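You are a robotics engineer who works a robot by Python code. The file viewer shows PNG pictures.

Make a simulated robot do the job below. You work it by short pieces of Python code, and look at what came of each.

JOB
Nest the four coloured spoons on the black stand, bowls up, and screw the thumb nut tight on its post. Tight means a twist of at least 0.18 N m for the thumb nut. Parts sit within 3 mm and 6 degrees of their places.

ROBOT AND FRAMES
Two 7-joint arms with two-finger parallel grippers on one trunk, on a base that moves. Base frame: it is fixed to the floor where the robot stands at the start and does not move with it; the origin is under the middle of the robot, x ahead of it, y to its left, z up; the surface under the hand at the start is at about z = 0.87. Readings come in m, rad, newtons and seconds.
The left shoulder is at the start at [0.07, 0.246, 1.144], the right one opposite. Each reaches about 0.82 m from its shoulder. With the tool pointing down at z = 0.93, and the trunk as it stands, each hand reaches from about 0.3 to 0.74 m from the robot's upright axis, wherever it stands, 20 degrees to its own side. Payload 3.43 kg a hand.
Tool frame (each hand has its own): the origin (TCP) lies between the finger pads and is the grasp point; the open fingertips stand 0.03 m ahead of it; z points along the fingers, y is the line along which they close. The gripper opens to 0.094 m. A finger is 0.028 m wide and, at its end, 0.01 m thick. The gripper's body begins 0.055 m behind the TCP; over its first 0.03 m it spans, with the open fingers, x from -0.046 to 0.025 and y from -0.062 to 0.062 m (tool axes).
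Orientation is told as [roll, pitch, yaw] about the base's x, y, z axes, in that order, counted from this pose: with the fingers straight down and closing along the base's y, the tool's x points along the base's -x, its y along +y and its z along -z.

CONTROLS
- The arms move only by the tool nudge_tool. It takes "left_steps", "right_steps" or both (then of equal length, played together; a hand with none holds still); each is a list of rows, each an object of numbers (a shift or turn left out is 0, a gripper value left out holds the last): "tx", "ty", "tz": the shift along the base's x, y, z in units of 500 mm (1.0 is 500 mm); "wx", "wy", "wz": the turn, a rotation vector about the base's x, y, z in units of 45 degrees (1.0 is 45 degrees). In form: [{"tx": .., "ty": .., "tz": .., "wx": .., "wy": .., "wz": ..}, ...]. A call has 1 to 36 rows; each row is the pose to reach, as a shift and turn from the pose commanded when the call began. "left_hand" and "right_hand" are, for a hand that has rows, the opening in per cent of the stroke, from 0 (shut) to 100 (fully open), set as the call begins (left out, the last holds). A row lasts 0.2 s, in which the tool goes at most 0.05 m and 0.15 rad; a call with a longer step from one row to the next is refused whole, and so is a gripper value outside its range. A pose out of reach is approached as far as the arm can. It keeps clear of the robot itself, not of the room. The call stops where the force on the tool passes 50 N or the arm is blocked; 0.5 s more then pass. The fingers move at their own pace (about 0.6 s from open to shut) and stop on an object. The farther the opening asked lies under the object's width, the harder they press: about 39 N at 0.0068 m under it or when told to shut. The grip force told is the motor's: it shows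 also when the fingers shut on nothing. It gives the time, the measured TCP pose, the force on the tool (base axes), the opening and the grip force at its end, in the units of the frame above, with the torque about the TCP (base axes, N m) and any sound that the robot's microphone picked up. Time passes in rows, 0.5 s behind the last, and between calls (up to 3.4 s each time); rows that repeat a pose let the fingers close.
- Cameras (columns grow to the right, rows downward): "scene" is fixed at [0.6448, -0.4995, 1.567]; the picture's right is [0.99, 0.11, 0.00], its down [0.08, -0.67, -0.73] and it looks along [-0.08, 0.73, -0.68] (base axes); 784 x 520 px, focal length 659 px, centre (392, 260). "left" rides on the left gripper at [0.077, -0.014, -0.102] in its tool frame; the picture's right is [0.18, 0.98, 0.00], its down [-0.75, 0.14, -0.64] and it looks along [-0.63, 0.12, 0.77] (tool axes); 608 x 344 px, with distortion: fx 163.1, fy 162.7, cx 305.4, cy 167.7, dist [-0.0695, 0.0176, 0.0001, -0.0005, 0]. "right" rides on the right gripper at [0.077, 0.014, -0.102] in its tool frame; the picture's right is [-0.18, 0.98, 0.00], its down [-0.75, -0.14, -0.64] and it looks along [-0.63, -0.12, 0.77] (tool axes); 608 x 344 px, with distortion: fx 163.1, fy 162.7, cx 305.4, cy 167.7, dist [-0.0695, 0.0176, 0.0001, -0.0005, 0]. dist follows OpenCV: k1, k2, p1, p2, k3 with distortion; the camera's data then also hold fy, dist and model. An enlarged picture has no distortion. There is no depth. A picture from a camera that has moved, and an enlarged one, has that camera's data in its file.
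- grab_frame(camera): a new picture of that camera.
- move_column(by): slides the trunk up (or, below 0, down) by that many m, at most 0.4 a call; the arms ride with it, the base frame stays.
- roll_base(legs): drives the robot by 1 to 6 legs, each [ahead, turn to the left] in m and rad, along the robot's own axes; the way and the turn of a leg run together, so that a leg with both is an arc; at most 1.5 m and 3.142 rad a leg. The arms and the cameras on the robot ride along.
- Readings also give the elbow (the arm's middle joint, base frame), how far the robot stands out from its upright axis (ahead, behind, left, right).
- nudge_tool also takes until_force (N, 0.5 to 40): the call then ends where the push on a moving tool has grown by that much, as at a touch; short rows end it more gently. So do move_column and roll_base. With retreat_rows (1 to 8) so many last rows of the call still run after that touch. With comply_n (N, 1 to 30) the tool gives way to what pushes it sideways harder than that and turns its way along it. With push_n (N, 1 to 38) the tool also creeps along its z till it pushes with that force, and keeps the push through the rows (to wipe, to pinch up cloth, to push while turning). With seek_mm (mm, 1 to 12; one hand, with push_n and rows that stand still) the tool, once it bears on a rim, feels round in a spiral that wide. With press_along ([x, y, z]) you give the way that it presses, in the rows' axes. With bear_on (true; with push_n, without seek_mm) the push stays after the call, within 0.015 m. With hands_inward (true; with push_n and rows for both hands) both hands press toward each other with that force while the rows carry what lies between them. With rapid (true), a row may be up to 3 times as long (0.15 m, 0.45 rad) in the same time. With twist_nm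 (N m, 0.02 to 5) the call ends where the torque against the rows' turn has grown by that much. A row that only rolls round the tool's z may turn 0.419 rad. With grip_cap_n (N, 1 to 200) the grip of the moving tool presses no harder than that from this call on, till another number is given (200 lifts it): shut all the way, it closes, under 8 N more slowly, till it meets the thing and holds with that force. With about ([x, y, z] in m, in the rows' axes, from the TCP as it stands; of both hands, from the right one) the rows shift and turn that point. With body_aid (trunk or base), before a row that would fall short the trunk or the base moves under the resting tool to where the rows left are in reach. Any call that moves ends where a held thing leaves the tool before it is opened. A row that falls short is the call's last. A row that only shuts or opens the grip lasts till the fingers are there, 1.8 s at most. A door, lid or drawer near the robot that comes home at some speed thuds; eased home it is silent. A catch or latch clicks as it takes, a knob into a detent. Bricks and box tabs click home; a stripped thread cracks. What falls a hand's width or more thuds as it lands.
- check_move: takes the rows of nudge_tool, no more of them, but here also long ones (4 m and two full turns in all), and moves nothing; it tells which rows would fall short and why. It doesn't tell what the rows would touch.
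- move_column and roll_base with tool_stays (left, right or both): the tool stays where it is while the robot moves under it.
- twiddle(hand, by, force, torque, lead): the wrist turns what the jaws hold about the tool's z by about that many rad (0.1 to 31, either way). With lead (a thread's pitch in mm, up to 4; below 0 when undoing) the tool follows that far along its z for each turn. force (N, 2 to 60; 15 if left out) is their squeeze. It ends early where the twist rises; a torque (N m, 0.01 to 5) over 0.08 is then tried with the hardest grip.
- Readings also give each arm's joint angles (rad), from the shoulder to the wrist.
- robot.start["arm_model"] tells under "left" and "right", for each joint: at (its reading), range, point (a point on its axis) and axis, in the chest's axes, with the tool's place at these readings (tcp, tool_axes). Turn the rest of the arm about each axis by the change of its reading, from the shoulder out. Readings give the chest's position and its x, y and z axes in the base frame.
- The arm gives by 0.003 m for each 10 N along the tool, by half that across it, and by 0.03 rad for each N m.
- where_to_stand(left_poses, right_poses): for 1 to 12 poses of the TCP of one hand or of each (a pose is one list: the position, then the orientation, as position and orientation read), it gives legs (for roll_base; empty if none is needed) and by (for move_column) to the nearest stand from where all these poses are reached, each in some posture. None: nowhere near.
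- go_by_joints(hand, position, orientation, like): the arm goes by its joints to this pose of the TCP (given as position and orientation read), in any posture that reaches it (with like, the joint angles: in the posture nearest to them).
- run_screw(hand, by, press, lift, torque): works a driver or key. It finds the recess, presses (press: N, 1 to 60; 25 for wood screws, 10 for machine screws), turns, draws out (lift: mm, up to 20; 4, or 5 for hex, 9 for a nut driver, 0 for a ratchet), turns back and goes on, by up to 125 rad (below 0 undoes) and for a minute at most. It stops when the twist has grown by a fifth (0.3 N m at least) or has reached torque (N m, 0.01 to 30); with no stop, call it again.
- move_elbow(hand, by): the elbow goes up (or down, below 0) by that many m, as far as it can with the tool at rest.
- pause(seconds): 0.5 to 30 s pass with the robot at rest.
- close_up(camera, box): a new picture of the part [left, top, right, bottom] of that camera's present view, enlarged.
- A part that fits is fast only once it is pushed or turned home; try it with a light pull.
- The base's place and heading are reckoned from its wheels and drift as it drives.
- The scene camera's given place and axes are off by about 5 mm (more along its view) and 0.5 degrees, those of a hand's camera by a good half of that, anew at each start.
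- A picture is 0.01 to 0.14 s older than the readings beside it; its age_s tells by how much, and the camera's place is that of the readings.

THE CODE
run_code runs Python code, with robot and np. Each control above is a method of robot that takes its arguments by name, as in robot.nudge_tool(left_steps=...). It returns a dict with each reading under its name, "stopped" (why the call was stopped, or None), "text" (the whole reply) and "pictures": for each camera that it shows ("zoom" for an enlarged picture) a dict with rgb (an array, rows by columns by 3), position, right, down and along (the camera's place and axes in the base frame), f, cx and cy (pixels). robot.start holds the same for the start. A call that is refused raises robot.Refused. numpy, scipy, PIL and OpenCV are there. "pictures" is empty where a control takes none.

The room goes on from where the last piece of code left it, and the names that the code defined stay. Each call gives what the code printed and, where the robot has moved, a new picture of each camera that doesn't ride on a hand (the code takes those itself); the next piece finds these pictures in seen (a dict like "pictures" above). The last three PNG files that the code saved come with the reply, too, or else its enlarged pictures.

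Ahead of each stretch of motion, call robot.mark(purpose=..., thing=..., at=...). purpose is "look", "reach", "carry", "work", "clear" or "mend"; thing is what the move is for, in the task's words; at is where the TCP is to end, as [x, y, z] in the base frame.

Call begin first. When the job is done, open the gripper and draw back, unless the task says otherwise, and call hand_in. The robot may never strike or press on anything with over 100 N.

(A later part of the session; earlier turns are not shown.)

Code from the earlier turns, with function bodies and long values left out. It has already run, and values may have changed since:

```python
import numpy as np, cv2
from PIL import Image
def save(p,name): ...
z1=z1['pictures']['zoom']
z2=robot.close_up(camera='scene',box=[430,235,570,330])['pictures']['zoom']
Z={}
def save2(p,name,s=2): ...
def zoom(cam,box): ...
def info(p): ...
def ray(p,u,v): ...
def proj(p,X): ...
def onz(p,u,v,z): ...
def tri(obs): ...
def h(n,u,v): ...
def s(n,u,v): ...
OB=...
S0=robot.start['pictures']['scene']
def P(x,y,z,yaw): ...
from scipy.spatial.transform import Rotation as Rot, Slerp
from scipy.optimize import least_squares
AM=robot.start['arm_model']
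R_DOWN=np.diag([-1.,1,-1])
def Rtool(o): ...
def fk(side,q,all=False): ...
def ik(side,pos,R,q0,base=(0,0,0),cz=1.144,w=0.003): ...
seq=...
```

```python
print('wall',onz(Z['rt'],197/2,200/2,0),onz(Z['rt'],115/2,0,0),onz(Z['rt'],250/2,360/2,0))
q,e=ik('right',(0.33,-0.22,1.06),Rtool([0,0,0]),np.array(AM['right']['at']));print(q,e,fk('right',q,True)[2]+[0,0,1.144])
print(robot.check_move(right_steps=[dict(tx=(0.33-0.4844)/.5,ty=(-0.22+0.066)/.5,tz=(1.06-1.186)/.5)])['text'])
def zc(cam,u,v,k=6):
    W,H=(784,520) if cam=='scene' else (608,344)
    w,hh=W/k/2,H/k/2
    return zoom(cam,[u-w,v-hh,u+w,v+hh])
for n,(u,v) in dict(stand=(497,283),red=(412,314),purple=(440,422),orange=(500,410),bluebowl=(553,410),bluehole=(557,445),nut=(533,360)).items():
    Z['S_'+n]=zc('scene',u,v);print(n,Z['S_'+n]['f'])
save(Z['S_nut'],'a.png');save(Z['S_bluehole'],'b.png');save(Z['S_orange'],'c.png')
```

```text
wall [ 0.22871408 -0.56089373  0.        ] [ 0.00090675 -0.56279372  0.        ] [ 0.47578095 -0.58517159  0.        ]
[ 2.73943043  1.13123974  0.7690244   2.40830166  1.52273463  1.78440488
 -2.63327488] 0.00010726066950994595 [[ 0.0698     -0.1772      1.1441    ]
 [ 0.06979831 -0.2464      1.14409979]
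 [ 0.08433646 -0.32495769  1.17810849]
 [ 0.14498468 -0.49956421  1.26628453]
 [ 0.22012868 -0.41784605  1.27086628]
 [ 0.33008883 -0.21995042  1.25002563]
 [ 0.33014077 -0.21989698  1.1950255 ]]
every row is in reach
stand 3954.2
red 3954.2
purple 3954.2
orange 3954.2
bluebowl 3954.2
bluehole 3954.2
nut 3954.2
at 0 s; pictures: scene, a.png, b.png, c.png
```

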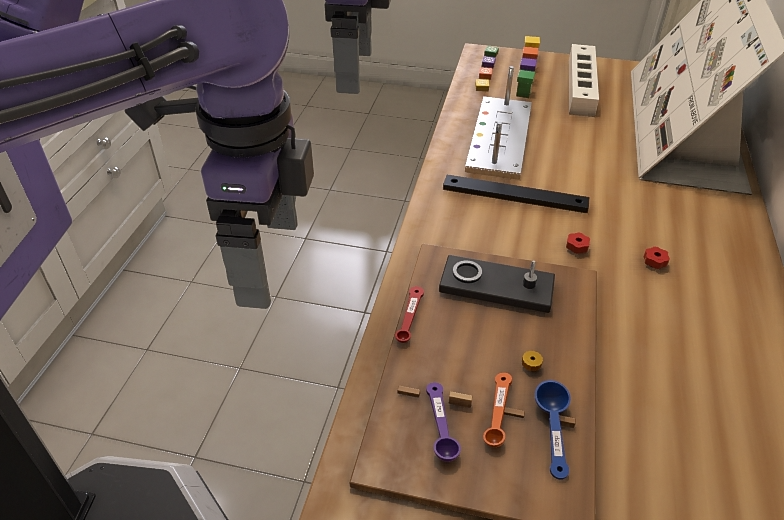

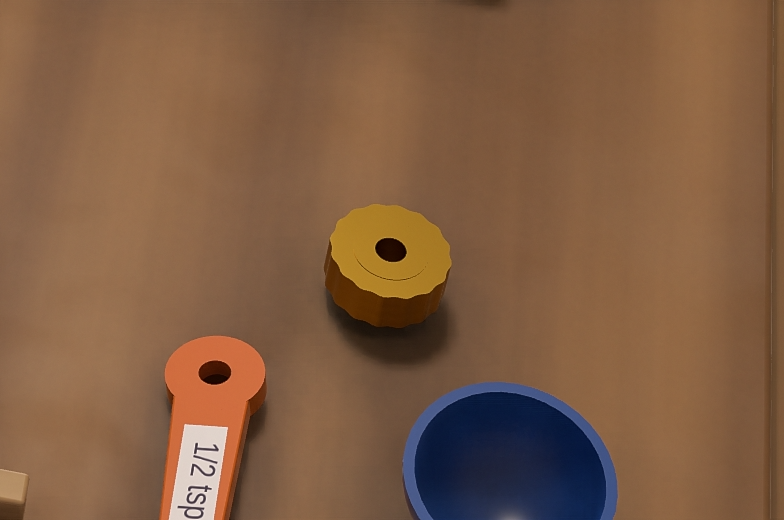

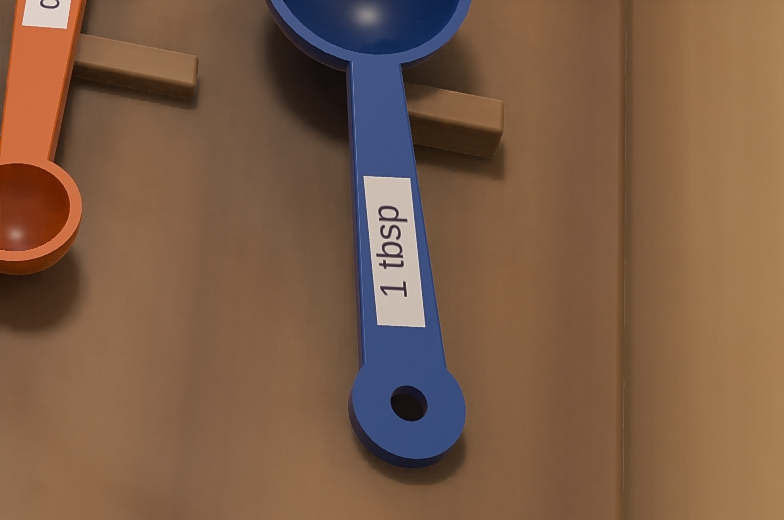

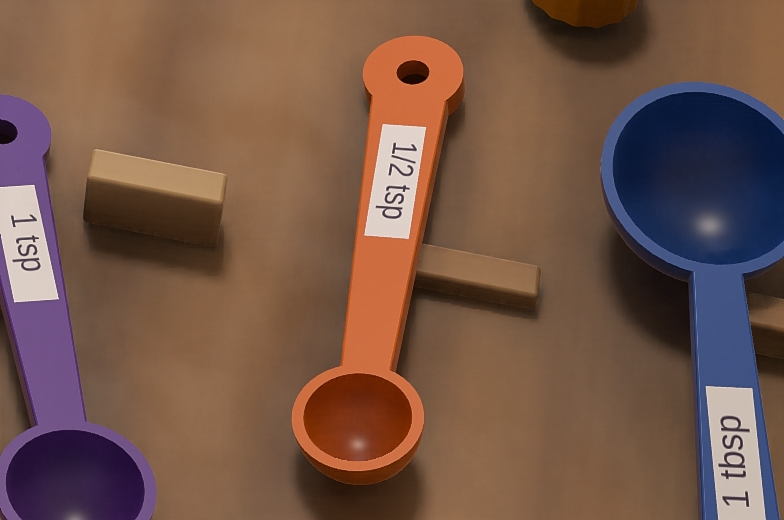

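```python
def Rt(yaw,pitch=0,roll=0): return Rtool(np.radians([roll,pitch,yaw]))
seq=[('blue',(.791,-.061,.91),-87,9),('st',(.74,.195,.95),-9,0),('sthi',(.74,.195,1.02),-9,0),('pur',(.65,-.02,.91),-77,-5),('st',(.74,.195,.95),-189,0),('or',(.726,.005,.91),-98,-4),('red',(.6,.145,.91),-97,-3),('nut',(.766,.063,.91),-150,0),('post',(.766,.191,.98),-150,0)]
for L,T in [(0.2,0.38),(0.22,0.3),(0.22,0.4),(0.24,0.35)]:
    base=(L/T*np.sin(T),L/T*(1-np.cos(T)),T);Rb=Rot.from_euler('z',T).as_matrix();bb=np.array([base[0],base[1],0])
    print(L,T,np.round(base,3),'left hand',np.round(Rb@[.51,.288,1.198]+bb,3),'right',np.round(Rb@[.484,-.066,1.186]+bb,3))
    for n,p_,yaw,pt in seq:
        q0=np.array(AM['right']['at']);q0[6]-=np.radians(yaw)-T
        q,e=ik('right',p_,Rt(yaw,pt),q0,base)
        print('  ',n,np.round(q,2),round(e,4),'elbow',np.round(Rb@fk('right',q,True)[2][3]+bb+[0,0,1.144],2))
```

```text
0.2 0.38 [0.195 0.038 0.38 ] left hand [0.562 0.494 1.198] right [0.669 0.156 1.186]
   blue [ 2.17  0.99  0.68  1.74  1.62  1.23 -1.09] 0.0001 elbow [ 0.58 -0.32  1.22]
   st [ 2.    0.2   0.92  1.32  1.75  1.41 -2.14] 0.0 elbow [ 0.61 -0.1   1.25]
   sthi [ 2.12  0.2   0.94  1.3   1.79  1.56 -2.24] 0.0 elbow [ 0.6  -0.1   1.28]
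   pur [ 2.3   0.83  0.64  2.2   1.39  1.32 -0.69] 0.0001 elbow [ 0.59 -0.29  1.26]
   st [2.   0.2  0.92 1.32 1.75 1.41 1.  ] 0.0 elbow [ 0.61 -0.1   1.25]
   or [ 2.18  0.71  0.69  1.86  1.55  1.31 -0.56] 0.0001 elbow [ 0.6  -0.25  1.26]
   red [ 2.08  0.33  0.93  1.92  1.6   1.26 -0.1 ] 0.0001 elbow [ 0.61 -0.14  1.27]
   nut [2.05 0.56 0.79 1.62 1.65 1.28 0.28] 0.0001 elbow [ 0.62 -0.2   1.24]
   post [2.02 0.19 0.92 1.21 1.77 1.5  0.19] 0.0 elbow [ 0.61 -0.1   1.25]
0.22 0.3 [0.217 0.033 0.3  ] left hand [0.619 0.459 1.198] right [0.699 0.113 1.186]
   blue [ 2.11  0.87  0.74  1.74  1.65  1.2  -1.04] 0.0001 elbow [ 0.59 -0.33  1.23]
   st [ 1.98  0.07  0.96  1.27  1.77  1.42 -2.14] 0.0 elbow [ 0.62 -0.1   1.25]
   sthi [ 2.1   0.08  0.99  1.25  1.81  1.56 -2.24] 0.0 elbow [ 0.6  -0.1   1.28]
   pur [ 2.23  0.71  0.74  2.18  1.42  1.29 -0.65] 0.0001 elbow [ 0.6  -0.29  1.27]
   st [1.98 0.07 0.96 1.27 1.77 1.42 1.  ] 0.0 elbow [ 0.62 -0.1   1.25]
   or [ 2.14  0.59  0.76  1.85  1.57  1.3  -0.52] 0.0001 elbow [ 0.61 -0.25  1.26]
   red [ 2.06  0.2   0.99  1.87  1.63  1.26 -0.09] 0.0001 elbow [ 0.62 -0.14  1.27]
   nut [2.02 0.44 0.85 1.59 1.66 1.28 0.31] 0.0001 elbow [ 0.63 -0.21  1.24]
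   post [2.01 0.07 0.95 1.16 1.79 1.51 0.19] 0.0 elbow [ 0.61 -0.1   1.25]
0.22 0.4 [0.214 0.043 0.4  ] left hand [0.572 0.507 1.198] right [0.686 0.171 1.186]
   blue [ 2.24  1.08  0.62  1.84  1.55  1.24 -1.04] 0.0001 elbow [ 0.59 -0.33  1.22]
   st [ 2.04  0.26  0.92  1.45  1.74  1.38 -2.06] 0.0 elbow [ 0.64 -0.1   1.26]
   sthi [ 2.16  0.27  0.95  1.43  1.78  1.52 -2.15] 0.0 elbow [ 0.62 -0.11  1.29]
   pur [ 2.34  0.9   0.6   2.29  1.34  1.34 -0.64] 0.0001 elbow [ 0.6  -0.29  1.26]
   st [2.04 0.26 0.92 1.45 1.74 1.38 1.08] 0.0 elbow [ 0.64 -0.1   1.26]
   or [ 2.23  0.77  0.66  1.97  1.5   1.31 -0.5 ] 0.0001 elbow [ 0.62 -0.26  1.26]
   red [ 2.1   0.36  0.94  2.01  1.57  1.25 -0.02] 0.0001 elbow [ 0.64 -0.13  1.27]
   nut [2.1  0.63 0.77 1.73 1.61 1.27 0.36] 0.0001 elbow [ 0.64 -0.21  1.25]
   post [2.07 0.26 0.92 1.36 1.76 1.47 0.28] 0.0 elbow [ 0.63 -0.1   1.26]
0.24 0.35 [0.235 0.042 0.35 ] left hand [0.615 0.487 1.198] right [0.712 0.146 1.186]
   blue [ 2.22  1.02  0.66  1.88  1.56  1.21 -0.99] 0.0001 elbow [ 0.61 -0.34  1.23]
   st [ 2.04  0.19  0.95  1.46  1.74  1.37 -2.03] 0.0 elbow [ 0.65 -0.1   1.26]
   sthi [ 2.16  0.2   0.98  1.43  1.8   1.51 -2.13] 0.0 elbow [ 0.63 -0.11  1.29]
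   pur [ 2.3   0.82  0.67  2.3   1.35  1.32 -0.59] 0.0001 elbow [ 0.62 -0.29  1.27]
   st [2.04 0.19 0.95 1.46 1.74 1.37 1.11] 0.0 elbow [ 0.65 -0.1   1.26]
   or [ 2.2   0.71  0.71  1.99  1.51  1.3  -0.45] 0.0001 elbow [ 0.63 -0.26  1.26]
   red [2.09 0.28 0.98 2.   1.58 1.24 0.02] 0.0001 elbow [ 0.65 -0.13  1.27]
   nut [2.08 0.56 0.81 1.75 1.61 1.26 0.4 ] 0.0001 elbow [ 0.65 -0.21  1.25]
   post [2.07 0.19 0.95 1.36 1.77 1.46 0.31] 0.0 elbow [ 0.64 -0.11  1.27]
at 0 s; pictures: none, as the robot has not moved
```

```python
robot.mark(purpose='reach',thing='blue spoon',at=[0.655,0.153,1.186])
r=robot.roll_base(legs=[[0.185,0.38]]);print(r['text'])
R1=robot.grab_frame(camera='right')['pictures']['right']; L1=robot.grab_frame(camera='left')['pictures']['left']
save2(R1,'r.png');save2(L1,'l.png');print(info(R1))
```

```text
clock: 2.3
left_position: [0.5481, 0.492, 1.1987]
left_orientation: [-0.002, 0.0, 0.381]
left_contact_force: [0.1, -0.5, 0.7]
left_torque: [0.0, 0.03, -0.02]
left_width: 0.094
left_gripper_force: 0.0
left_joint angles: [2.813, 0.45, 0.353, 1.47, 0.045, -1.81, 0.836]
left_elbow: [0.2174, 0.4393, 1.3851]
right_position: [0.6581, 0.155, 1.1871]
right_orientation: [0.003, 0.001, 0.38]
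right_contact_force: [0.0, -0.5, -0.6]
right_torque: [0.02, 0.02, -0.01]
right_width: 0.0939
right_gripper_force: 0.1
right_joint angles: [2.492, 0.307, 1.012, 1.447, 1.847, 1.88, -2.869]
right_elbow: [0.5344, -0.1544, 1.3588]
trunk travel left (down, up): [-0.724, 0.116]
robot x, y, heading: [0.1877, 0.0346, 0.38]
stands out: [0.568, 0.272, 0.435, 0.388]
chest position: [0.1843, 0.0339, 1.1435]
chest axes: [[0.9275, 0.3738, 0.0008], [-0.3738, 0.9275, 0.0004], [-0.0006, -0.0006, 1.0]]
{'position': array([0.5798, 0.1388, 1.2886]), 'right': array([-0.1946,  0.9809,  0.0015]), 'down': array([0.752 , 0.1482, 0.6422]), 'along': array([ 0.6297,  0.1261, -0.7666]), 'f': np.float64(163.1), 'cx': np.float64(305.4), 'cy': np.float64(167.7), 'fy': np.float64(162.7), 'dist': array([-0.0695,  0.0176,  0.0001, -0.0005,  0.    ]), 'model': 'radial', 'age_s': np.float64(0.024)}
at 2 s; pictures: scene, r.png, l.png
```

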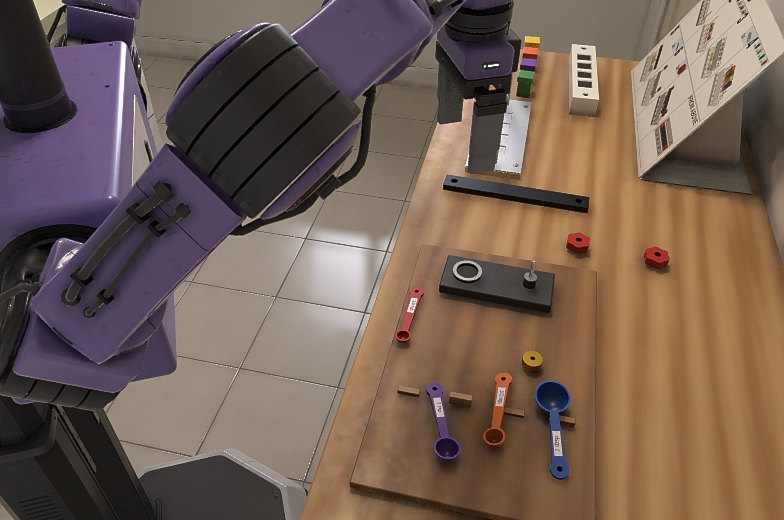

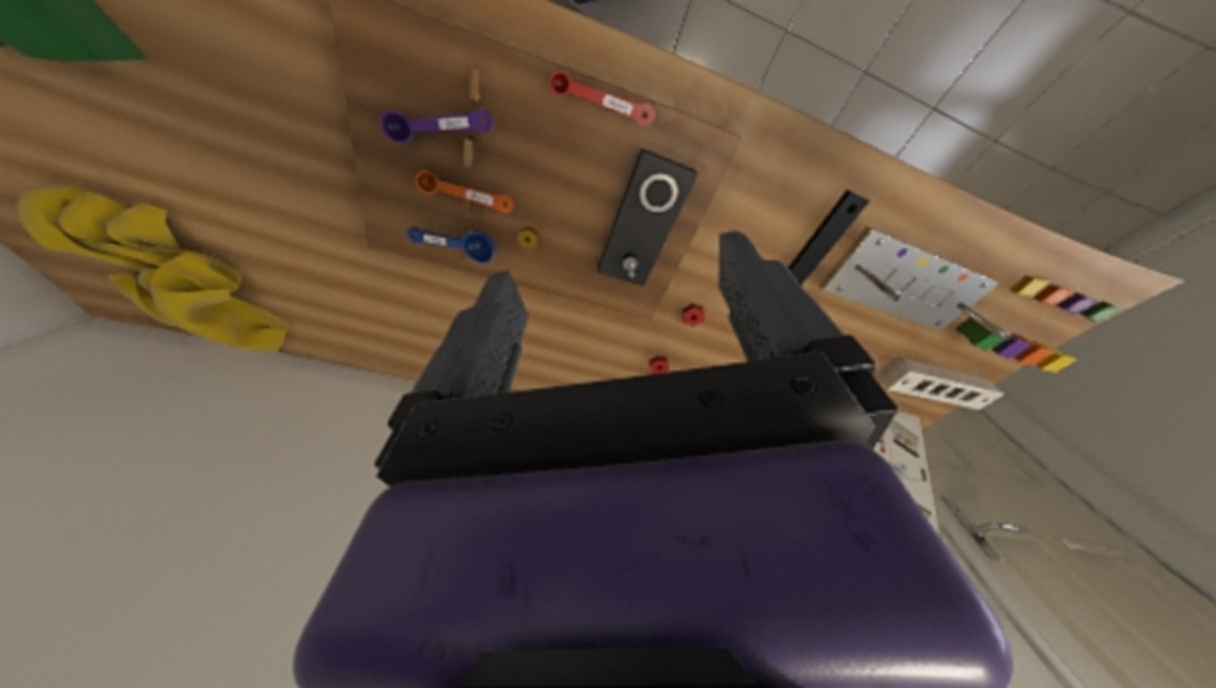

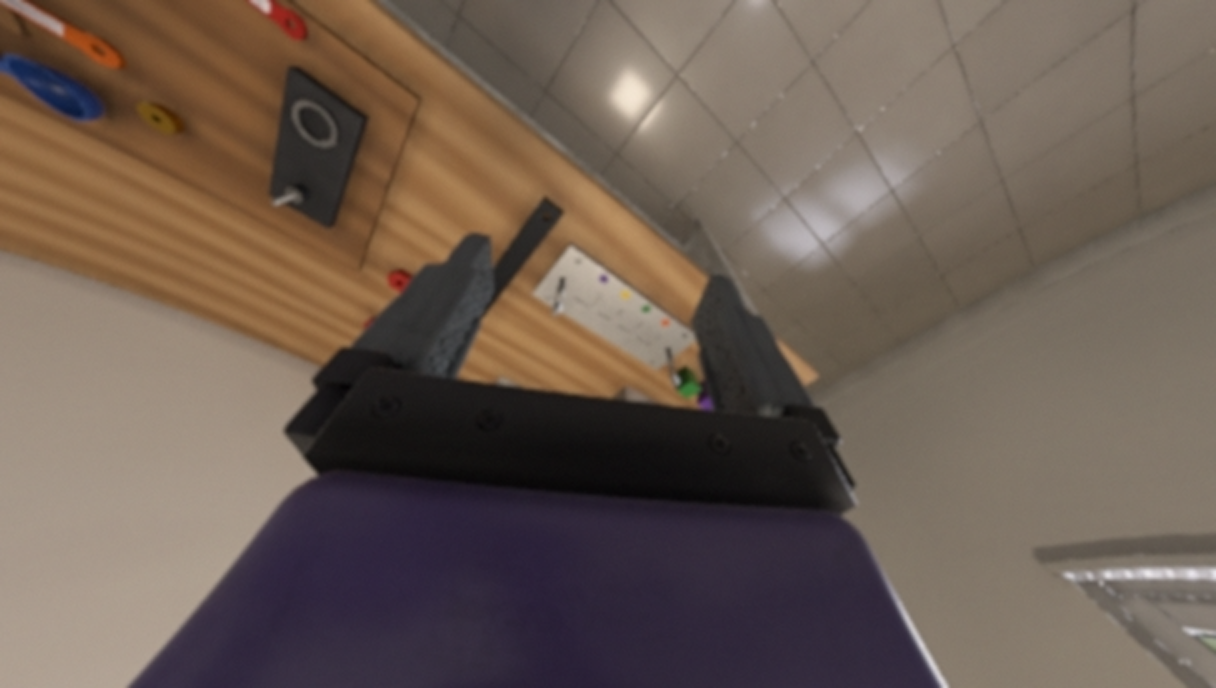

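```python
print(info(seen['scene']))
def projd(p,X):
    if 'dist' not in p: return proj(p,X)
    M=np.array([p['right'],p['down'],p['along']]);c=(np.atleast_2d(X)-p['position'])@M.T
    K=np.array([[p['f'],0,p['cx']],[0,p['fy'],p['cy']],[0,0,1.]])
    return cv2.projectPoints(c,np.zeros(3),np.zeros(3),K,np.array(p['dist']))[0].reshape(-1,2).squeeze()
def zat(cam,full,X,k=6):
    u,v=projd(full,np.array(X,float));W,H=(784,520) if cam=='scene' else (608,344)
    if not(0<u<W and 0<v<H): return None
    w,hh=W/k/2,H/k/2
    u=np.clip(u,w,W-w);v=np.clip(v,hh,H-hh)
    return zc(cam,u,v,k)
PT={k:tri(o)[0] for k,o in OB.items()}
def montage(ps,name,cols=3,s=1):
    ims=[p['rgb'] if isinstance(p,dict) else p for p in ps if p is not None]
    H=max(i.shape[0] for i in ims);W=max(i.shape[1] for i in ims);rows=-(-len(ims)//cols)
    M=np.zeros((rows*H,cols*W,3),np.uint8)
    for k,i in enumerate(ims): M[k//cols*H:k//cols*H+i.shape[0],k%cols*W:k%cols*W+i.shape[1]]=i
    if s!=1:M=cv2.resize(M,None,fx=s,fy=s,interpolation=cv2.INTER_CUBIC)
    Image.fromarray(M).save(name)
V={}
names=['purple_hole','purple_bowl','orange_hole','orange_bowl','blue_hole','blue_bowl','nut','red_hole','red_bowl','ring','post_base']
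V['R1']={k:zat('right',R1,PT[k]) for k in names}
V['L1']={k:zat('left',L1,PT[k]) for k in names}
V['S']={k:zat('scene',S0,PT[k]) for k in names}
RD={'R1':r,'L1':r}
montage(V['R1'].values(),'a.png');montage(V['L1'].values(),'b.png');save(V['S']['post_base'],'c.png')
```

```text
{'position': array([ 0.6448, -0.4995,  1.567 ]), 'right': array([0.9935, 0.114 , 0.    ]), 'down': array([ 0.0773, -0.6738, -0.7348]), 'along': array([-0.0838,  0.73  , -0.6782]), 'f': np.float64(658.7), 'cx': np.float64(392.0), 'cy': np.float64(260.0), 'age_s': np.float64(0.068)}
at 2 s; pictures: a.png, b.png, c.png
```

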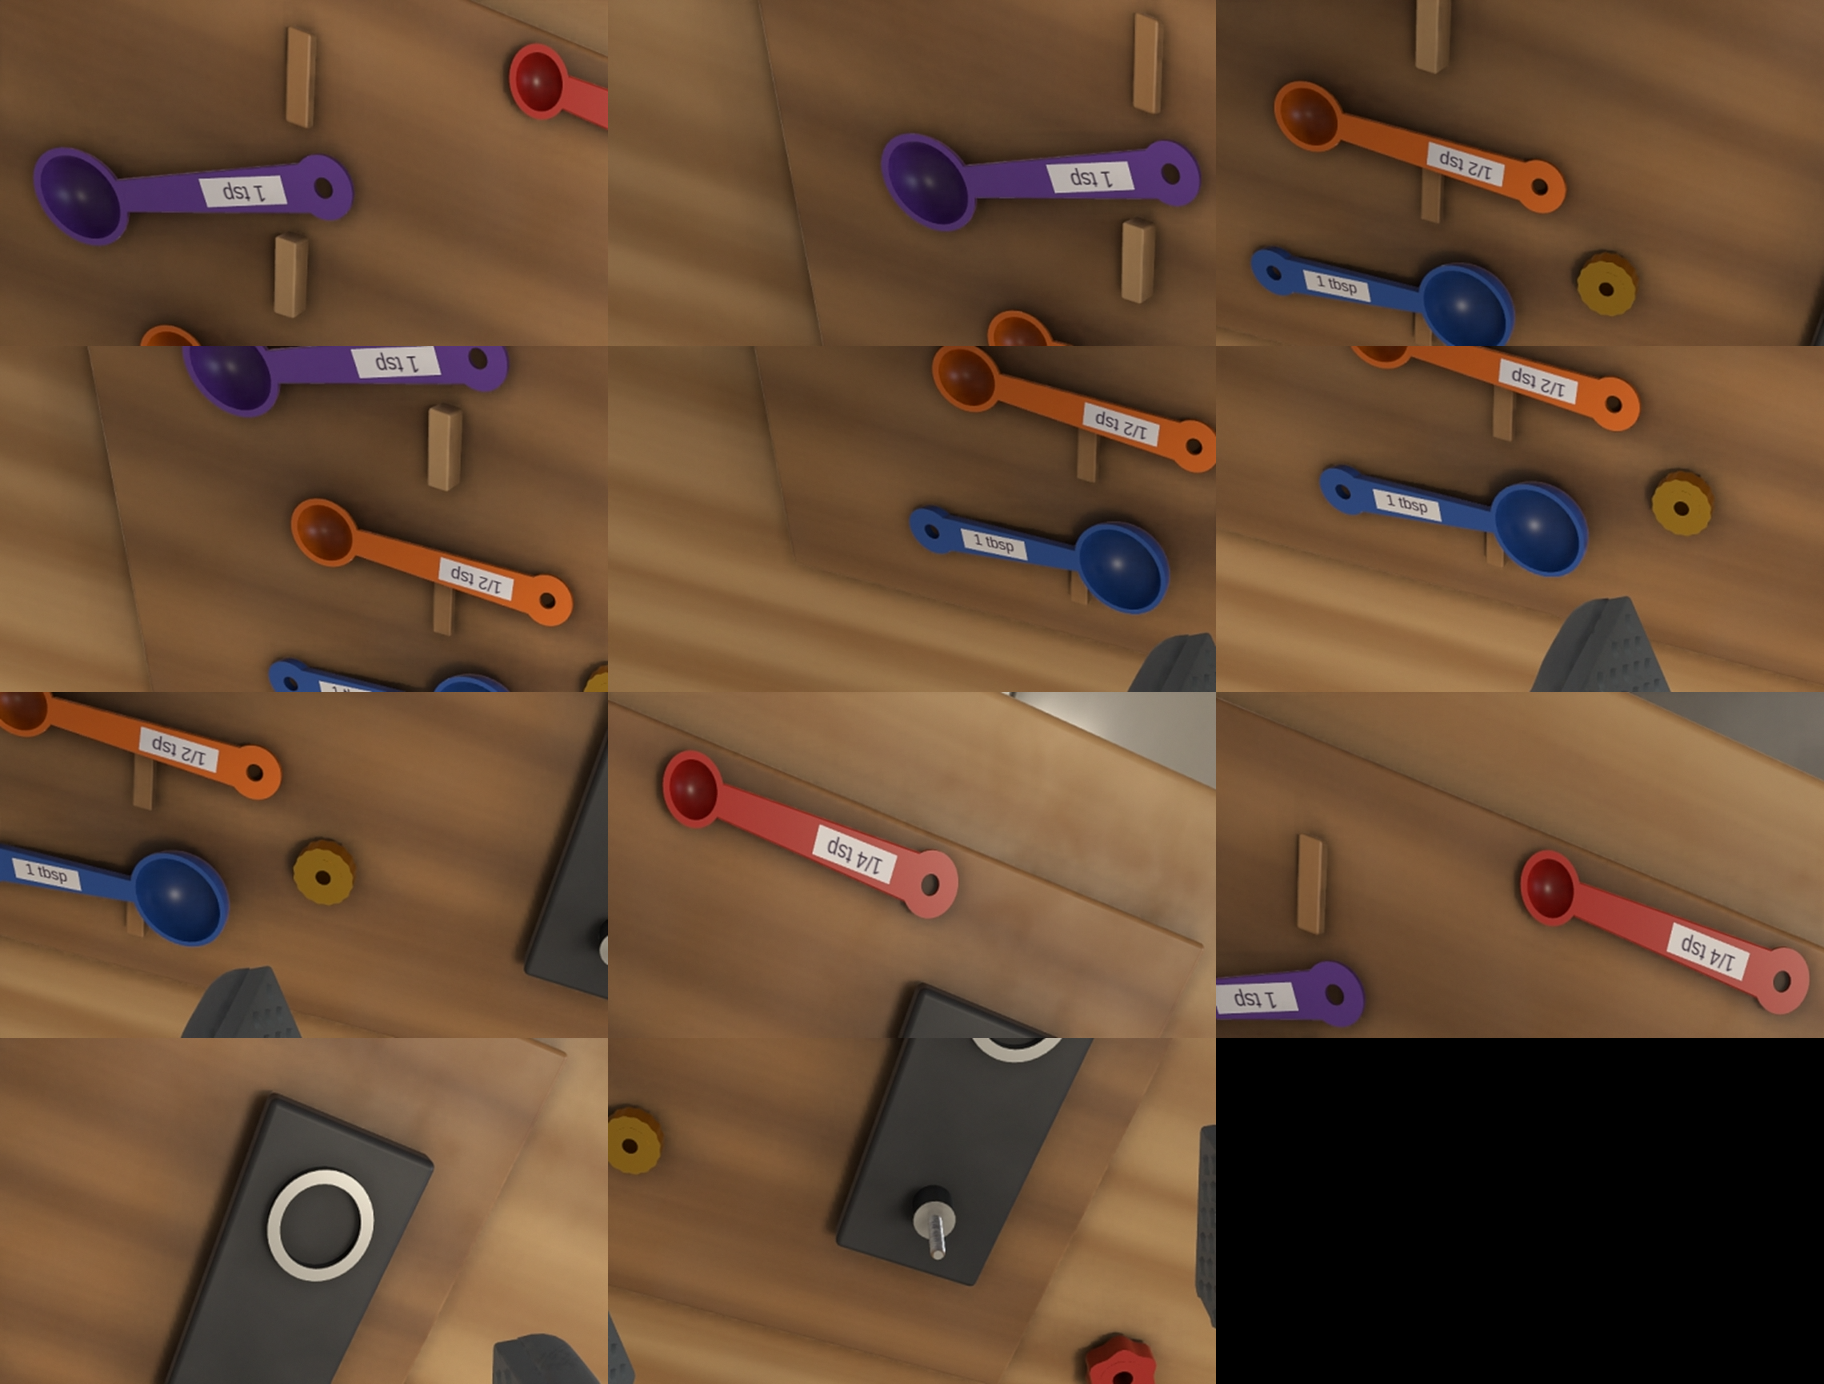

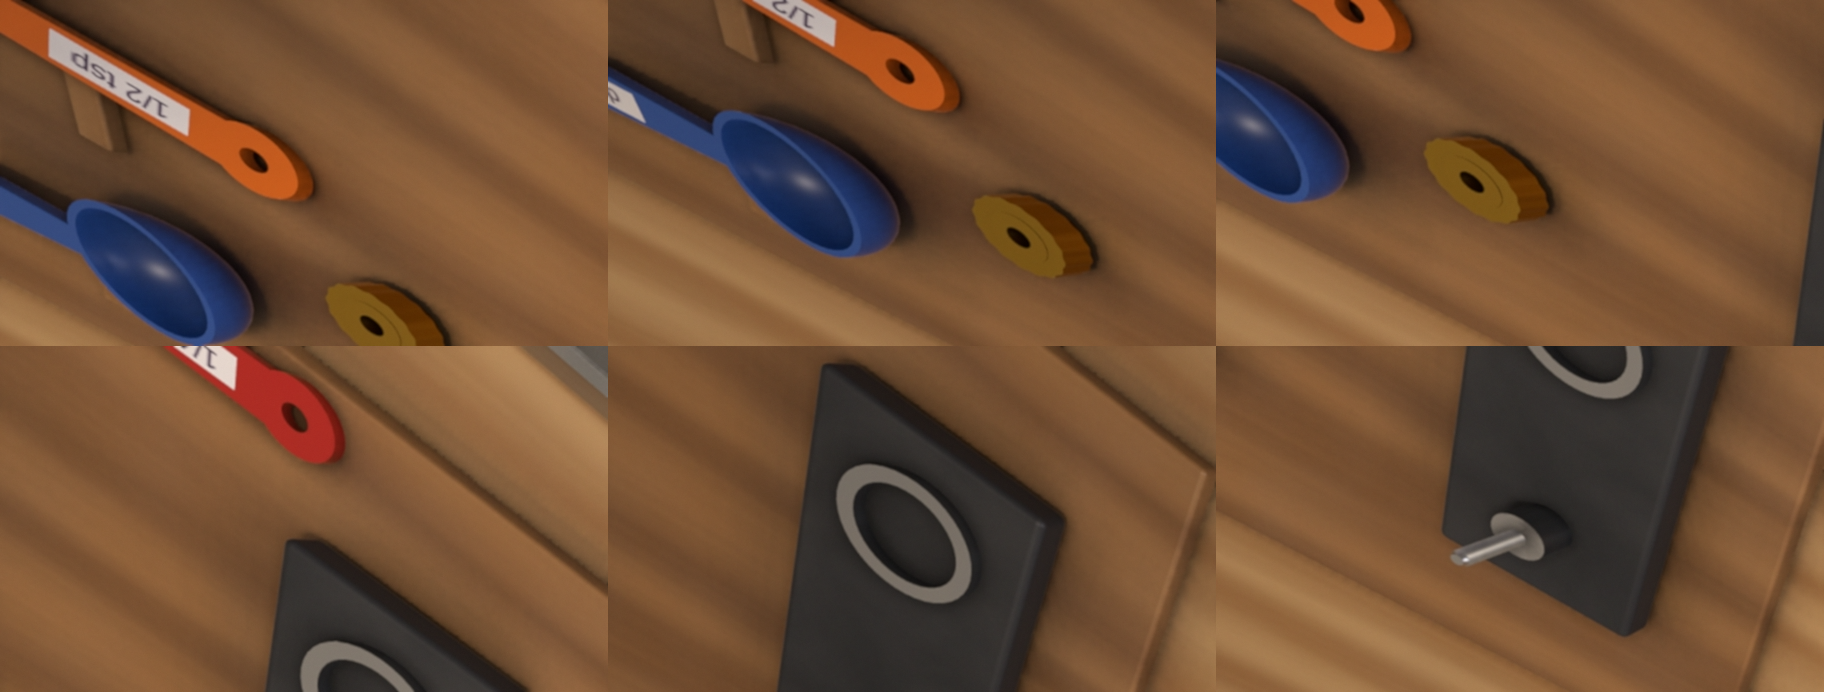

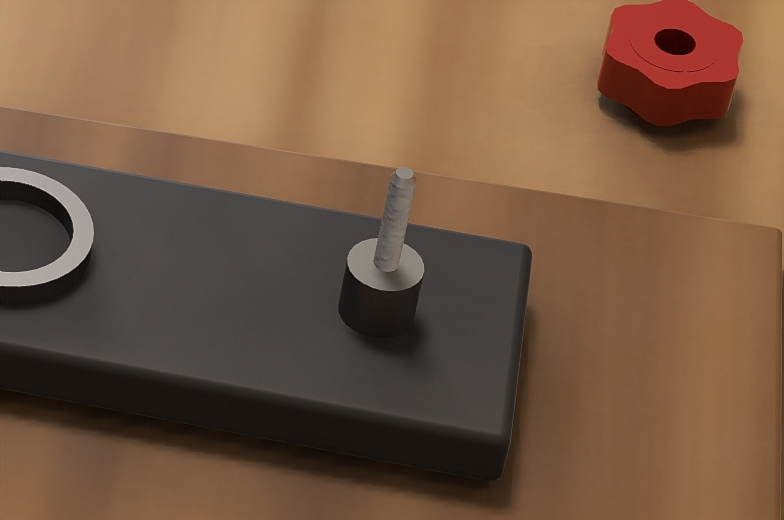

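```python
from scipy.ndimage import map_coordinates, gaussian_filter
def basis(n):
    n=np.array(n,float);n/=np.linalg.norm(n);a=np.cross([0,1,0],n);a/=np.linalg.norm(a);return a,np.cross(n,a),n
def circ(C,n,r,th):
    a,b,_=basis(n);return C+r*(np.cos(th)[:,None]*a+np.sin(th)[:,None]*b)
def simg(p,sg=0.8):
    key='_s%.1f'%sg
    if key not in p: p[key]=gaussian_filter(np.sqrt(p['rgb'].astype(np.float32))*16,(sg,sg,0))
    return p[key]
def samp(I,uv):
    sh=uv.shape[:-1];uv=uv.reshape(-1,2)
    return np.stack([map_coordinates(I[...,c],[uv[:,1],uv[:,0]],order=1,mode='nearest') for c in range(3)],-1).reshape(*sh,3)
def info(p): return {k:(np.round(v,4).tolist() if not isinstance(v,str) else v) for k,v in p.items() if k!='rgb' and k[0]!='_'}
def curve(p,C,n,r,th):
    uv=proj(p,circ(C,n,r,th));t=proj(p,circ(C,n,r,th+1e-3))-uv
    t/=np.linalg.norm(t,axis=1)[:,None];return uv,np.c_[t[:,1],-t[:,0]]
def edges(p,uv,N,w):
    I=simg(p);ss=np.arange(-w,w+.01,.25)
    Q=uv[:,None]+ss[None,:,None]*N[:,None]
    g=np.linalg.norm(samp(I,Q+.6*N[:,None])-samp(I,Q-.6*N[:,None]),axis=-1)
    k=g.argmax(1);H,W=I.shape[:2]
    E=Q[np.arange(len(uv)),k]
    ok=(k>0)&(k<len(ss)-1)&(g.max(1)>5)&(E[:,0]>2)&(E[:,0]<W-3)&(E[:,1]>2)&(E[:,1]<H-3)
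    return E,ok
def rays(p,E):
    M=np.array([p['right'],p['down'],p['along']])
    return np.c_[(E[:,0]-p['cx'])/p['f'],(E[:,1]-p['cy'])/p['f'],np.ones(len(E))]@M
def onplane(p,E,C,n):
    d=rays(p,np.atleast_2d(E));o=np.array(p['position']);return o+d*((C-o)@n/(d@n))[:,None]
def fitc(p,C,n,rads,search=30,use=None,dbg=None,guess=None):
    C=np.array(C,float);a,b,n=basis(n);th=np.linspace(0,2*np.pi,72,endpoint=False)
    if guess is not None: C=onplane(p,np.array(guess,float),C,n)[0]
    if search:
        I=simg(p,1.5);g=np.arange(-search,search+1,1.5);D=np.stack(np.meshgrid(g,g),-1).reshape(-1,2);sc=0
        for r_ in rads:
            uv,N=curve(p,C,n,r_,th[::2]);Q=uv[None]+D[:,None]
            sc=sc+np.sqrt(np.linalg.norm(samp(I,Q+1.5*N)-samp(I,Q-1.5*N),axis=-1)).mean(1)
        C=onplane(p,proj(p,C)+D[sc.argmax()],C,n)[0]
    rr=np.array([rads[i] for i in (use or range(len(rads)))])
    mm=np.linalg.norm(proj(p,C+1e-3*a)-proj(p,C))*1e3
    for w in (4,2.5,2):
        Xs=[];Es=[]
        for r_ in rr:
            E,ok=edges(p,*curve(p,C,n,r_,th),w);Xs.append(onplane(p,E[ok],C,n));Es.append(E[ok])
        if sum(map(len,Xs))<15: return None
        f=lambda x:np.concatenate([(np.linalg.norm(X-C-x[0]*a-x[1]*b,axis=1)-x[2+i])*mm for i,X in enumerate(Xs)])
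        s_=least_squares(f,np.r_[0,0,rr],loss='cauchy',f_scale=.4,x_scale=1e-3)
        C=C+s_.x[0]*a+s_.x[1]*b;rr=s_.x[2:]
    uv=proj(p,C)
    if dbg is not None:
        ext=max(np.abs(proj(p,circ(C,n,max(rads),th))-uv).max()*1.2,20);k=110/ext
        A=np.array([[k,0,110-k*uv[0]],[0,k,110-k*uv[1]]]);im=cv2.warpAffine(p['rgb'],A,(220,220),flags=cv2.INTER_CUBIC)
        for r_ in rr:
            for e in proj(p,circ(C,n,r_,th[::2])): cv2.circle(im,tuple(np.round(A@np.r_[e,1]).astype(int).tolist()),1,(0,255,0),-1)
        dbg.append(im)
    return dict(uv=uv,C=C,r=rr,inl=float((np.abs(s_.fun)<.6).sum()/(72*len(rr))))
RAD=dict(purple_hole=[.0036,.011],orange_hole=[.0036,.011],blue_hole=[.0036,.011],red_hole=[.0036,.011],purple_bowl=[.014,.0164],orange_bowl=[.011,.0134],blue_bowl=[.0206,.023],red_bowl=[.008,.0104],nut=[.0034,.0135],ring=[.016,.021],post_base=[.0092],post_top=[.0021])
def normal(k):
    if k.endswith(('_hole','_bowl')):
        c=k.split('_')[0];d=PT[c+'_hole']-PT[c+'_bowl'];d/=np.linalg.norm(d);n=np.array([0,0,1.])-d*d[2];return n/np.linalg.norm(n)
    return np.array([0,0,1.])
V['R0']={k:Z['ra'] for k in names[:7]};V['R0'].update(red_hole=Z['rb'],ring=Z['rb'])
V['L0']={k:Z['la'] for k in ['purple_hole','red_hole','red_bowl','ring','post_base']}
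OBS={}
def addobs(v,k,p,uv): OBS[v,k]=(np.array([(uv[0]-p['cx'])/p['f'],(uv[1]-p['cy'])/p['f']]),p['f'])
dbg=[]
for v in V:
    for k,p in V[v].items():
        if p is None: continue
        f=fitc(p,PT[k],normal(k),RAD[k],search=45 if v=='L1' else 27,use=[0,1] if k=='ring' else [0],dbg=dbg)
        print(v,k,np.round(f['C'],4),np.round(f['r']*1e3,2),round(f['inl'],2));addobs(v,k,p,f['uv'])
montage(dbg,'a.png',cols=8)
```

```text
R1 purple_hole [0.6457 0.012  0.8825] [3.37] 1.0
R1 purple_bowl [ 0.6644 -0.0773  0.8912] [14.56] 0.42
R1 orange_hole [0.7318 0.0372 0.8838] [3.39] 1.0
R1 orange_bowl [ 0.7198 -0.0532  0.889 ] [10.83] 0.38
R1 blue_hole [ 0.7948 -0.0829  0.8832] [3.29] 1.0
R1 blue_bowl [0.7899 0.0051 0.8968] [20.39] 0.47
R1 nut [0.7686 0.0686 0.8926] [3.21] 1.0
R1 red_hole [0.6073 0.1812 0.8877] [3.36] 1.0
R1 red_bowl [0.5967 0.0927 0.8929] [8.16] 1.0
R1 ring [0.6775 0.2143 0.9061] [15.85 20.96] 1.0
R1 post_base [0.7664 0.2017 0.9154] [9.07] 0.9
L1 orange_hole [0.7394 0.0209 0.8847] [3.45] 0.49
L1 blue_bowl [ 0.8034 -0.0159  0.8934] [20.65] 0.53
L1 nut [0.7776 0.052  0.8926] [3.1] 1.0
L1 red_hole [0.6119 0.1718 0.8882] [3.33] 1.0
L1 ring [0.6835 0.2049 0.9061] [16.11 21.45] 1.0
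L1 post_base [0.7745 0.1913 0.9154] [9.33] 0.89
S purple_hole [0.6414 0.0049 0.883 ] [3.38] 0.97
S purple_bowl [ 0.6604 -0.0837  0.8917] [14.24] 0.38
S orange_hole [0.7276 0.0295 0.8843] [3.28] 0.33
S orange_bowl [ 0.7159 -0.0606  0.8894] [11.01] 0.22
S blue_hole [ 0.7904 -0.0895  0.8822] [3.45] 0.99
S blue_bowl [0.7845 0.     0.8961] [20.58] 0.33
S nut [0.7647 0.0602 0.8926] [3.28] 1.0
S red_hole [0.6039 0.1689 0.8884] [3.36] 1.0
S red_bowl [0.5933 0.0795 0.8937] [8.26] 0.99
S ring [0.6747 0.2024 0.9061] [16.04 21.04] 0.97
S post_base [0.7638 0.1896 0.9154] [9.02] 0.9
R0 purple_hole [0.646  0.0099 0.8827] [3.14] 1.0
R0 purple_bowl [ 0.665  -0.0792  0.8914] [14.25] 0.62
R0 orange_hole [0.732  0.0347 0.884 ] [3.29] 1.0
R0 orange_bowl [ 0.7201 -0.0561  0.8891] [11.87] 0.72
R0 blue_hole [ 0.7955 -0.0854  0.8828] [3.1] 1.0
R0 blue_bowl [0.7909 0.0027 0.8964] [20.63] 0.57
R0 nut [0.769  0.0655 0.8926] [2.87] 1.0
R0 red_hole [0.6057 0.1758 0.888 ] [3.16] 1.0
R0 ring [0.6759 0.2085 0.9061] [15.75 20.92] 1.0
L0 purple_hole [ 0.6453 -0.0015  0.8837] [3.1] 1.0
L0 red_hole [0.6056 0.1718 0.8882] [3.08] 1.0
L0 red_bowl [0.5942 0.0821 0.8936] [8.12] 1.0
L0 ring [0.6771 0.2051 0.9061] [15.72 21.61] 1.0
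L0 post_base [0.7673 0.1915 0.9154] [9.49] 0.92
at 2 s; pictures: a.png
```

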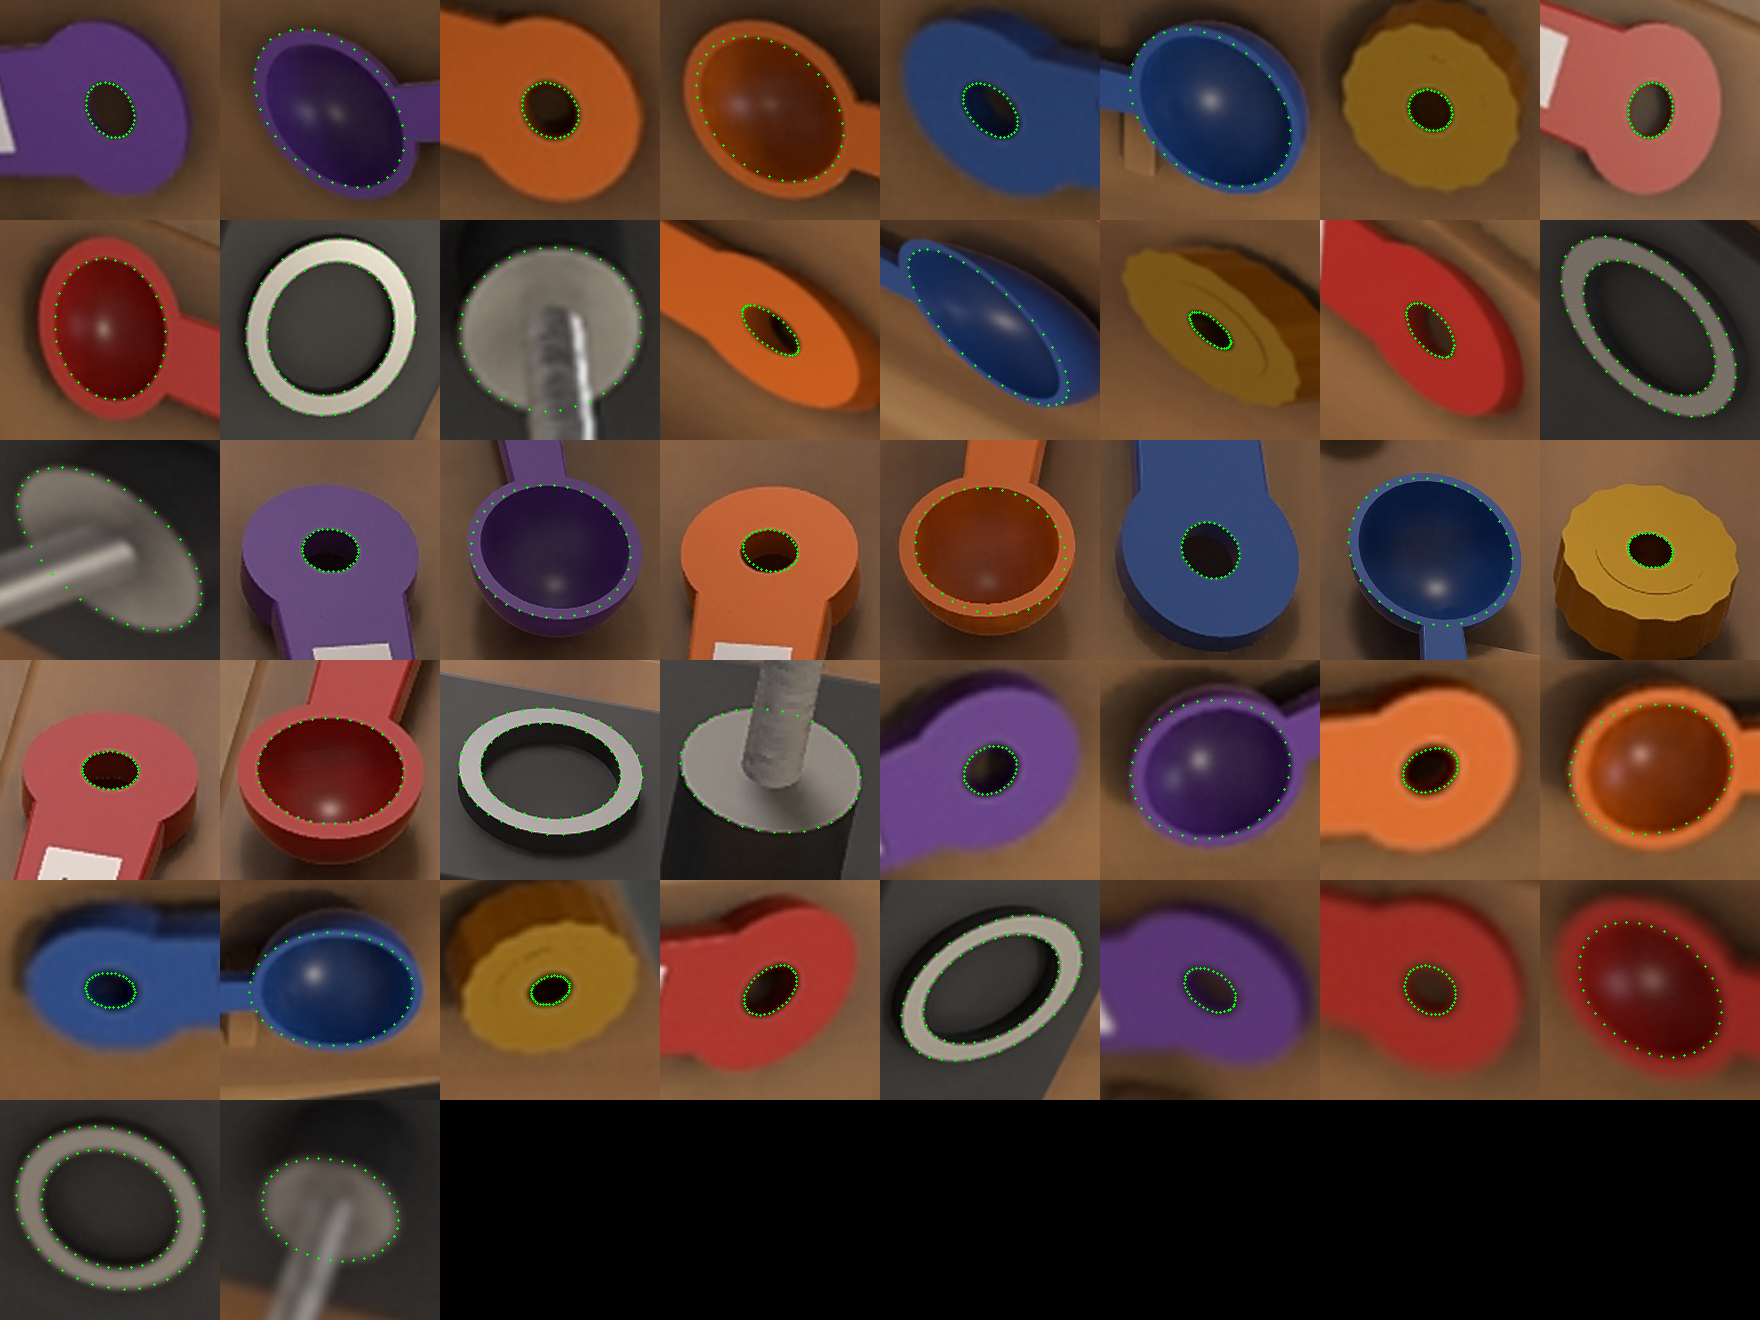

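```python
def gradf(I,Q,N,d,pol):
    D=samp(I,Q+d*N)-samp(I,Q-d*N)
    return np.linalg.norm(D,axis=-1) if pol is None else np.maximum(D@np.array(pol,float),0)
def curve(p,C,n,r,th):
    uv=proj(p,circ(C,n,r,th));t=proj(p,circ(C,n,r,th+1e-3))-uv
    t/=np.linalg.norm(t,axis=1)[:,None];N=np.c_[t[:,1],-t[:,0]]
    return uv,N*np.sign(((uv-proj(p,C))*N).sum())
def edges(p,uv,N,w,pol=None):
    I=simg(p);ss=np.arange(-w,w+.01,.2)
    Q=uv[:,None]+ss[None,:,None]*N[:,None]
    g=gradf(I,Q,N[:,None],.6,pol)
    k=g.argmax(1);H,W=I.shape[:2];E=Q[np.arange(len(uv)),k]
    ok=(k>0)&(k<len(ss)-1)&(g.max(1)>4)&(E[:,0]>2)&(E[:,0]<W-3)&(E[:,1]>2)&(E[:,1]<H-3)
    return E,ok
def fitc(p,C,n,rads,pols,search=30,dbg=None,guess=None,fixr=False):
    C=np.array(C,float);a,b,n=basis(n);th=np.linspace(0,2*np.pi,72,endpoint=False)
    if guess is not None: C=onplane(p,np.array(guess,float),C,n)[0]
    if search:
        I=simg(p,1.5);g=np.arange(-search,search+1,1.5);D=np.stack(np.meshgrid(g,g),-1).reshape(-1,2);sc=0
        for r_,pol in zip(rads,pols):
            uv,N=curve(p,C,n,r_,th[::2]);sc=sc+np.sqrt(gradf(I,uv[None]+D[:,None],N,1.5,pol)).mean(1)
        C=onplane(p,proj(p,C)+D[sc.argmax()],C,n)[0]
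    rr=np.array(rads);mm=np.linalg.norm(proj(p,C+1e-3*a)-proj(p,C))*1e3
    for w in (4,2.5,2):
        Xs=[]
        for r_,pol in zip(rr,pols):
            E,ok=edges(p,*curve(p,C,n,r_,th),w,pol);Xs.append(onplane(p,E[ok],C,n))
        if sum(map(len,Xs))<15: return None
        f=lambda x:np.concatenate([(np.linalg.norm(X-C-x[0]*a-x[1]*b,axis=1)-(rads[i] if fixr else x[2+i]))*mm for i,X in enumerate(Xs)])
        s_=least_squares(f,np.r_[0,0,rr],loss='cauchy',f_scale=.4,x_scale=1e-3)
        C=C+s_.x[0]*a+s_.x[1]*b;rr=s_.x[2:]
    uv=proj(p,C)
    if dbg is not None:
        ext=max(np.abs(proj(p,circ(C,n,max(max(rads),.008),th))-uv).max()*1.25,20);k=110/ext
        A=np.array([[k,0,110-k*uv[0]],[0,k,110-k*uv[1]]]);im=cv2.warpAffine(p['rgb'],A,(220,220),flags=cv2.INTER_CUBIC)
        for r_ in rr:
            for e in proj(p,circ(C,n,r_,th[::2])): cv2.circle(im,tuple(np.round(A@np.r_[e,1]).astype(int).tolist()),1,(0,255,0),-1)
        dbg.append(im)
    return dict(uv=uv,C=C,r=rr,inl=float((np.abs(s_.fun)<.6).sum()/(72*len(rr))))
W_=np.ones(3)/3**.5
COL=dict(purple=[.5,.3,.8],orange=[.8,.5,.3],blue=[.2,.5,.85],red=[.85,.35,.35])
RAD={c+'_hole':[.00335] for c in COL};RAD.update(purple_bowl=[.0132],orange_bowl=[.0104],blue_bowl=[.0192],red_bowl=[.0082],nut=[.0032],ring=[.016,.021],post_base=[.0091],post_top=[.0021])
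POL={k:[COL[k.split('_')[0]]] for k in RAD if k.split('_')[0] in COL};POL.update(nut=[W_],ring=[W_,-W_],post_base=[-W_],post_top=[None])
OBS={};dbg=[]
for v in V:
    for k,p in V[v].items():
        if p is None: continue
        f=fitc(p,PT[k],normal(k),RAD[k],POL[k],search=45 if v=='L1' else 27,dbg=dbg)
        print(v,k,np.round(f['C'],4),np.round(f['r']*1e3,2),round(f['inl'],2));addobs(v,k,p,f['uv'])
montage(dbg,'a.png',cols=8)
```

```text
R1 purple_hole [0.6457 0.012  0.8825] [3.36] 1.0
R1 purple_bowl [ 0.6655 -0.0766  0.8911] [13.33] 0.94
R1 orange_hole [0.7318 0.0372 0.8838] [3.36] 0.99
R1 orange_bowl [ 0.7197 -0.0531  0.889 ] [10.86] 0.39
R1 blue_hole [ 0.7948 -0.0829  0.8832] [3.29] 1.0
R1 blue_bowl [0.7903 0.0065 0.897 ] [19.32] 1.0
R1 nut [0.7686 0.0686 0.8926] [3.2] 1.0
R1 red_hole [0.6073 0.1812 0.8877] [3.35] 1.0
R1 red_bowl [0.5967 0.0927 0.8929] [8.17] 1.0
R1 ring [0.6775 0.2143 0.9061] [15.86 20.96] 1.0
R1 post_base [0.7664 0.2017 0.9154] [9.07] 0.89
L1 orange_hole [0.7392 0.021  0.8847] [3.39] 0.5
L1 blue_bowl [ 0.8028 -0.0172  0.8932] [19.82] 0.35
L1 nut [0.7776 0.052  0.8926] [3.09] 1.0
L1 red_hole [0.6119 0.1718 0.8882] [3.33] 1.0
L1 ring [0.6835 0.2049 0.9061] [16.11 21.44] 1.0
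L1 post_base [0.7745 0.1913 0.9154] [9.32] 0.88
S purple_hole [0.6414 0.0049 0.883 ] [3.37] 0.99
S purple_bowl [ 0.6611 -0.0827  0.8916] [13.28] 0.49
S orange_hole [0.7276 0.0295 0.8843] [3.28] 0.36
S orange_bowl [ 0.7157 -0.0598  0.8894] [10.03] 0.19
S blue_hole [ 0.7904 -0.0895  0.8822] [3.45] 1.0
S blue_bowl [7.858e-01 5.000e-04 8.961e-01] [19.36] 0.82
S nut [0.7647 0.0602 0.8926] [3.28] 1.0
S red_hole [0.6039 0.1689 0.8884] [3.36] 1.0
S red_bowl [0.5933 0.0795 0.8937] [8.26] 1.0
S ring [0.6747 0.2024 0.9061] [16.04 21.04] 0.97
S post_base [0.7638 0.1896 0.9154] [9.02] 0.92
R0 purple_hole [0.646  0.0099 0.8827] [3.15] 1.0
R0 purple_bowl [ 0.666  -0.0781  0.8913] [13.11] 1.0
R0 orange_hole [0.732  0.0347 0.884 ] [3.26] 0.97
R0 orange_bowl [ 0.7203 -0.0548  0.889 ] [10.95] 0.49
R0 blue_hole [ 0.7955 -0.0854  0.8828] [3.09] 1.0
R0 blue_bowl [0.7914 0.0042 0.8967] [19.26] 1.0
R0 nut [0.769  0.0655 0.8926] [2.91] 1.0
R0 red_hole [0.6057 0.1758 0.888 ] [3.16] 1.0
R0 ring [0.6759 0.2085 0.9061] [15.75 20.92] 1.0
L0 purple_hole [ 0.6453 -0.0015  0.8837] [3.1] 1.0
L0 red_hole [0.6056 0.1718 0.8882] [3.05] 1.0
L0 red_bowl [0.5942 0.0821 0.8936] [8.1] 1.0
L0 ring [0.6772 0.2051 0.9061] [15.72 21.61] 1.0
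L0 post_base [0.7674 0.1915 0.9154] [9.5] 0.9
at 2 s; pictures: a.png
```

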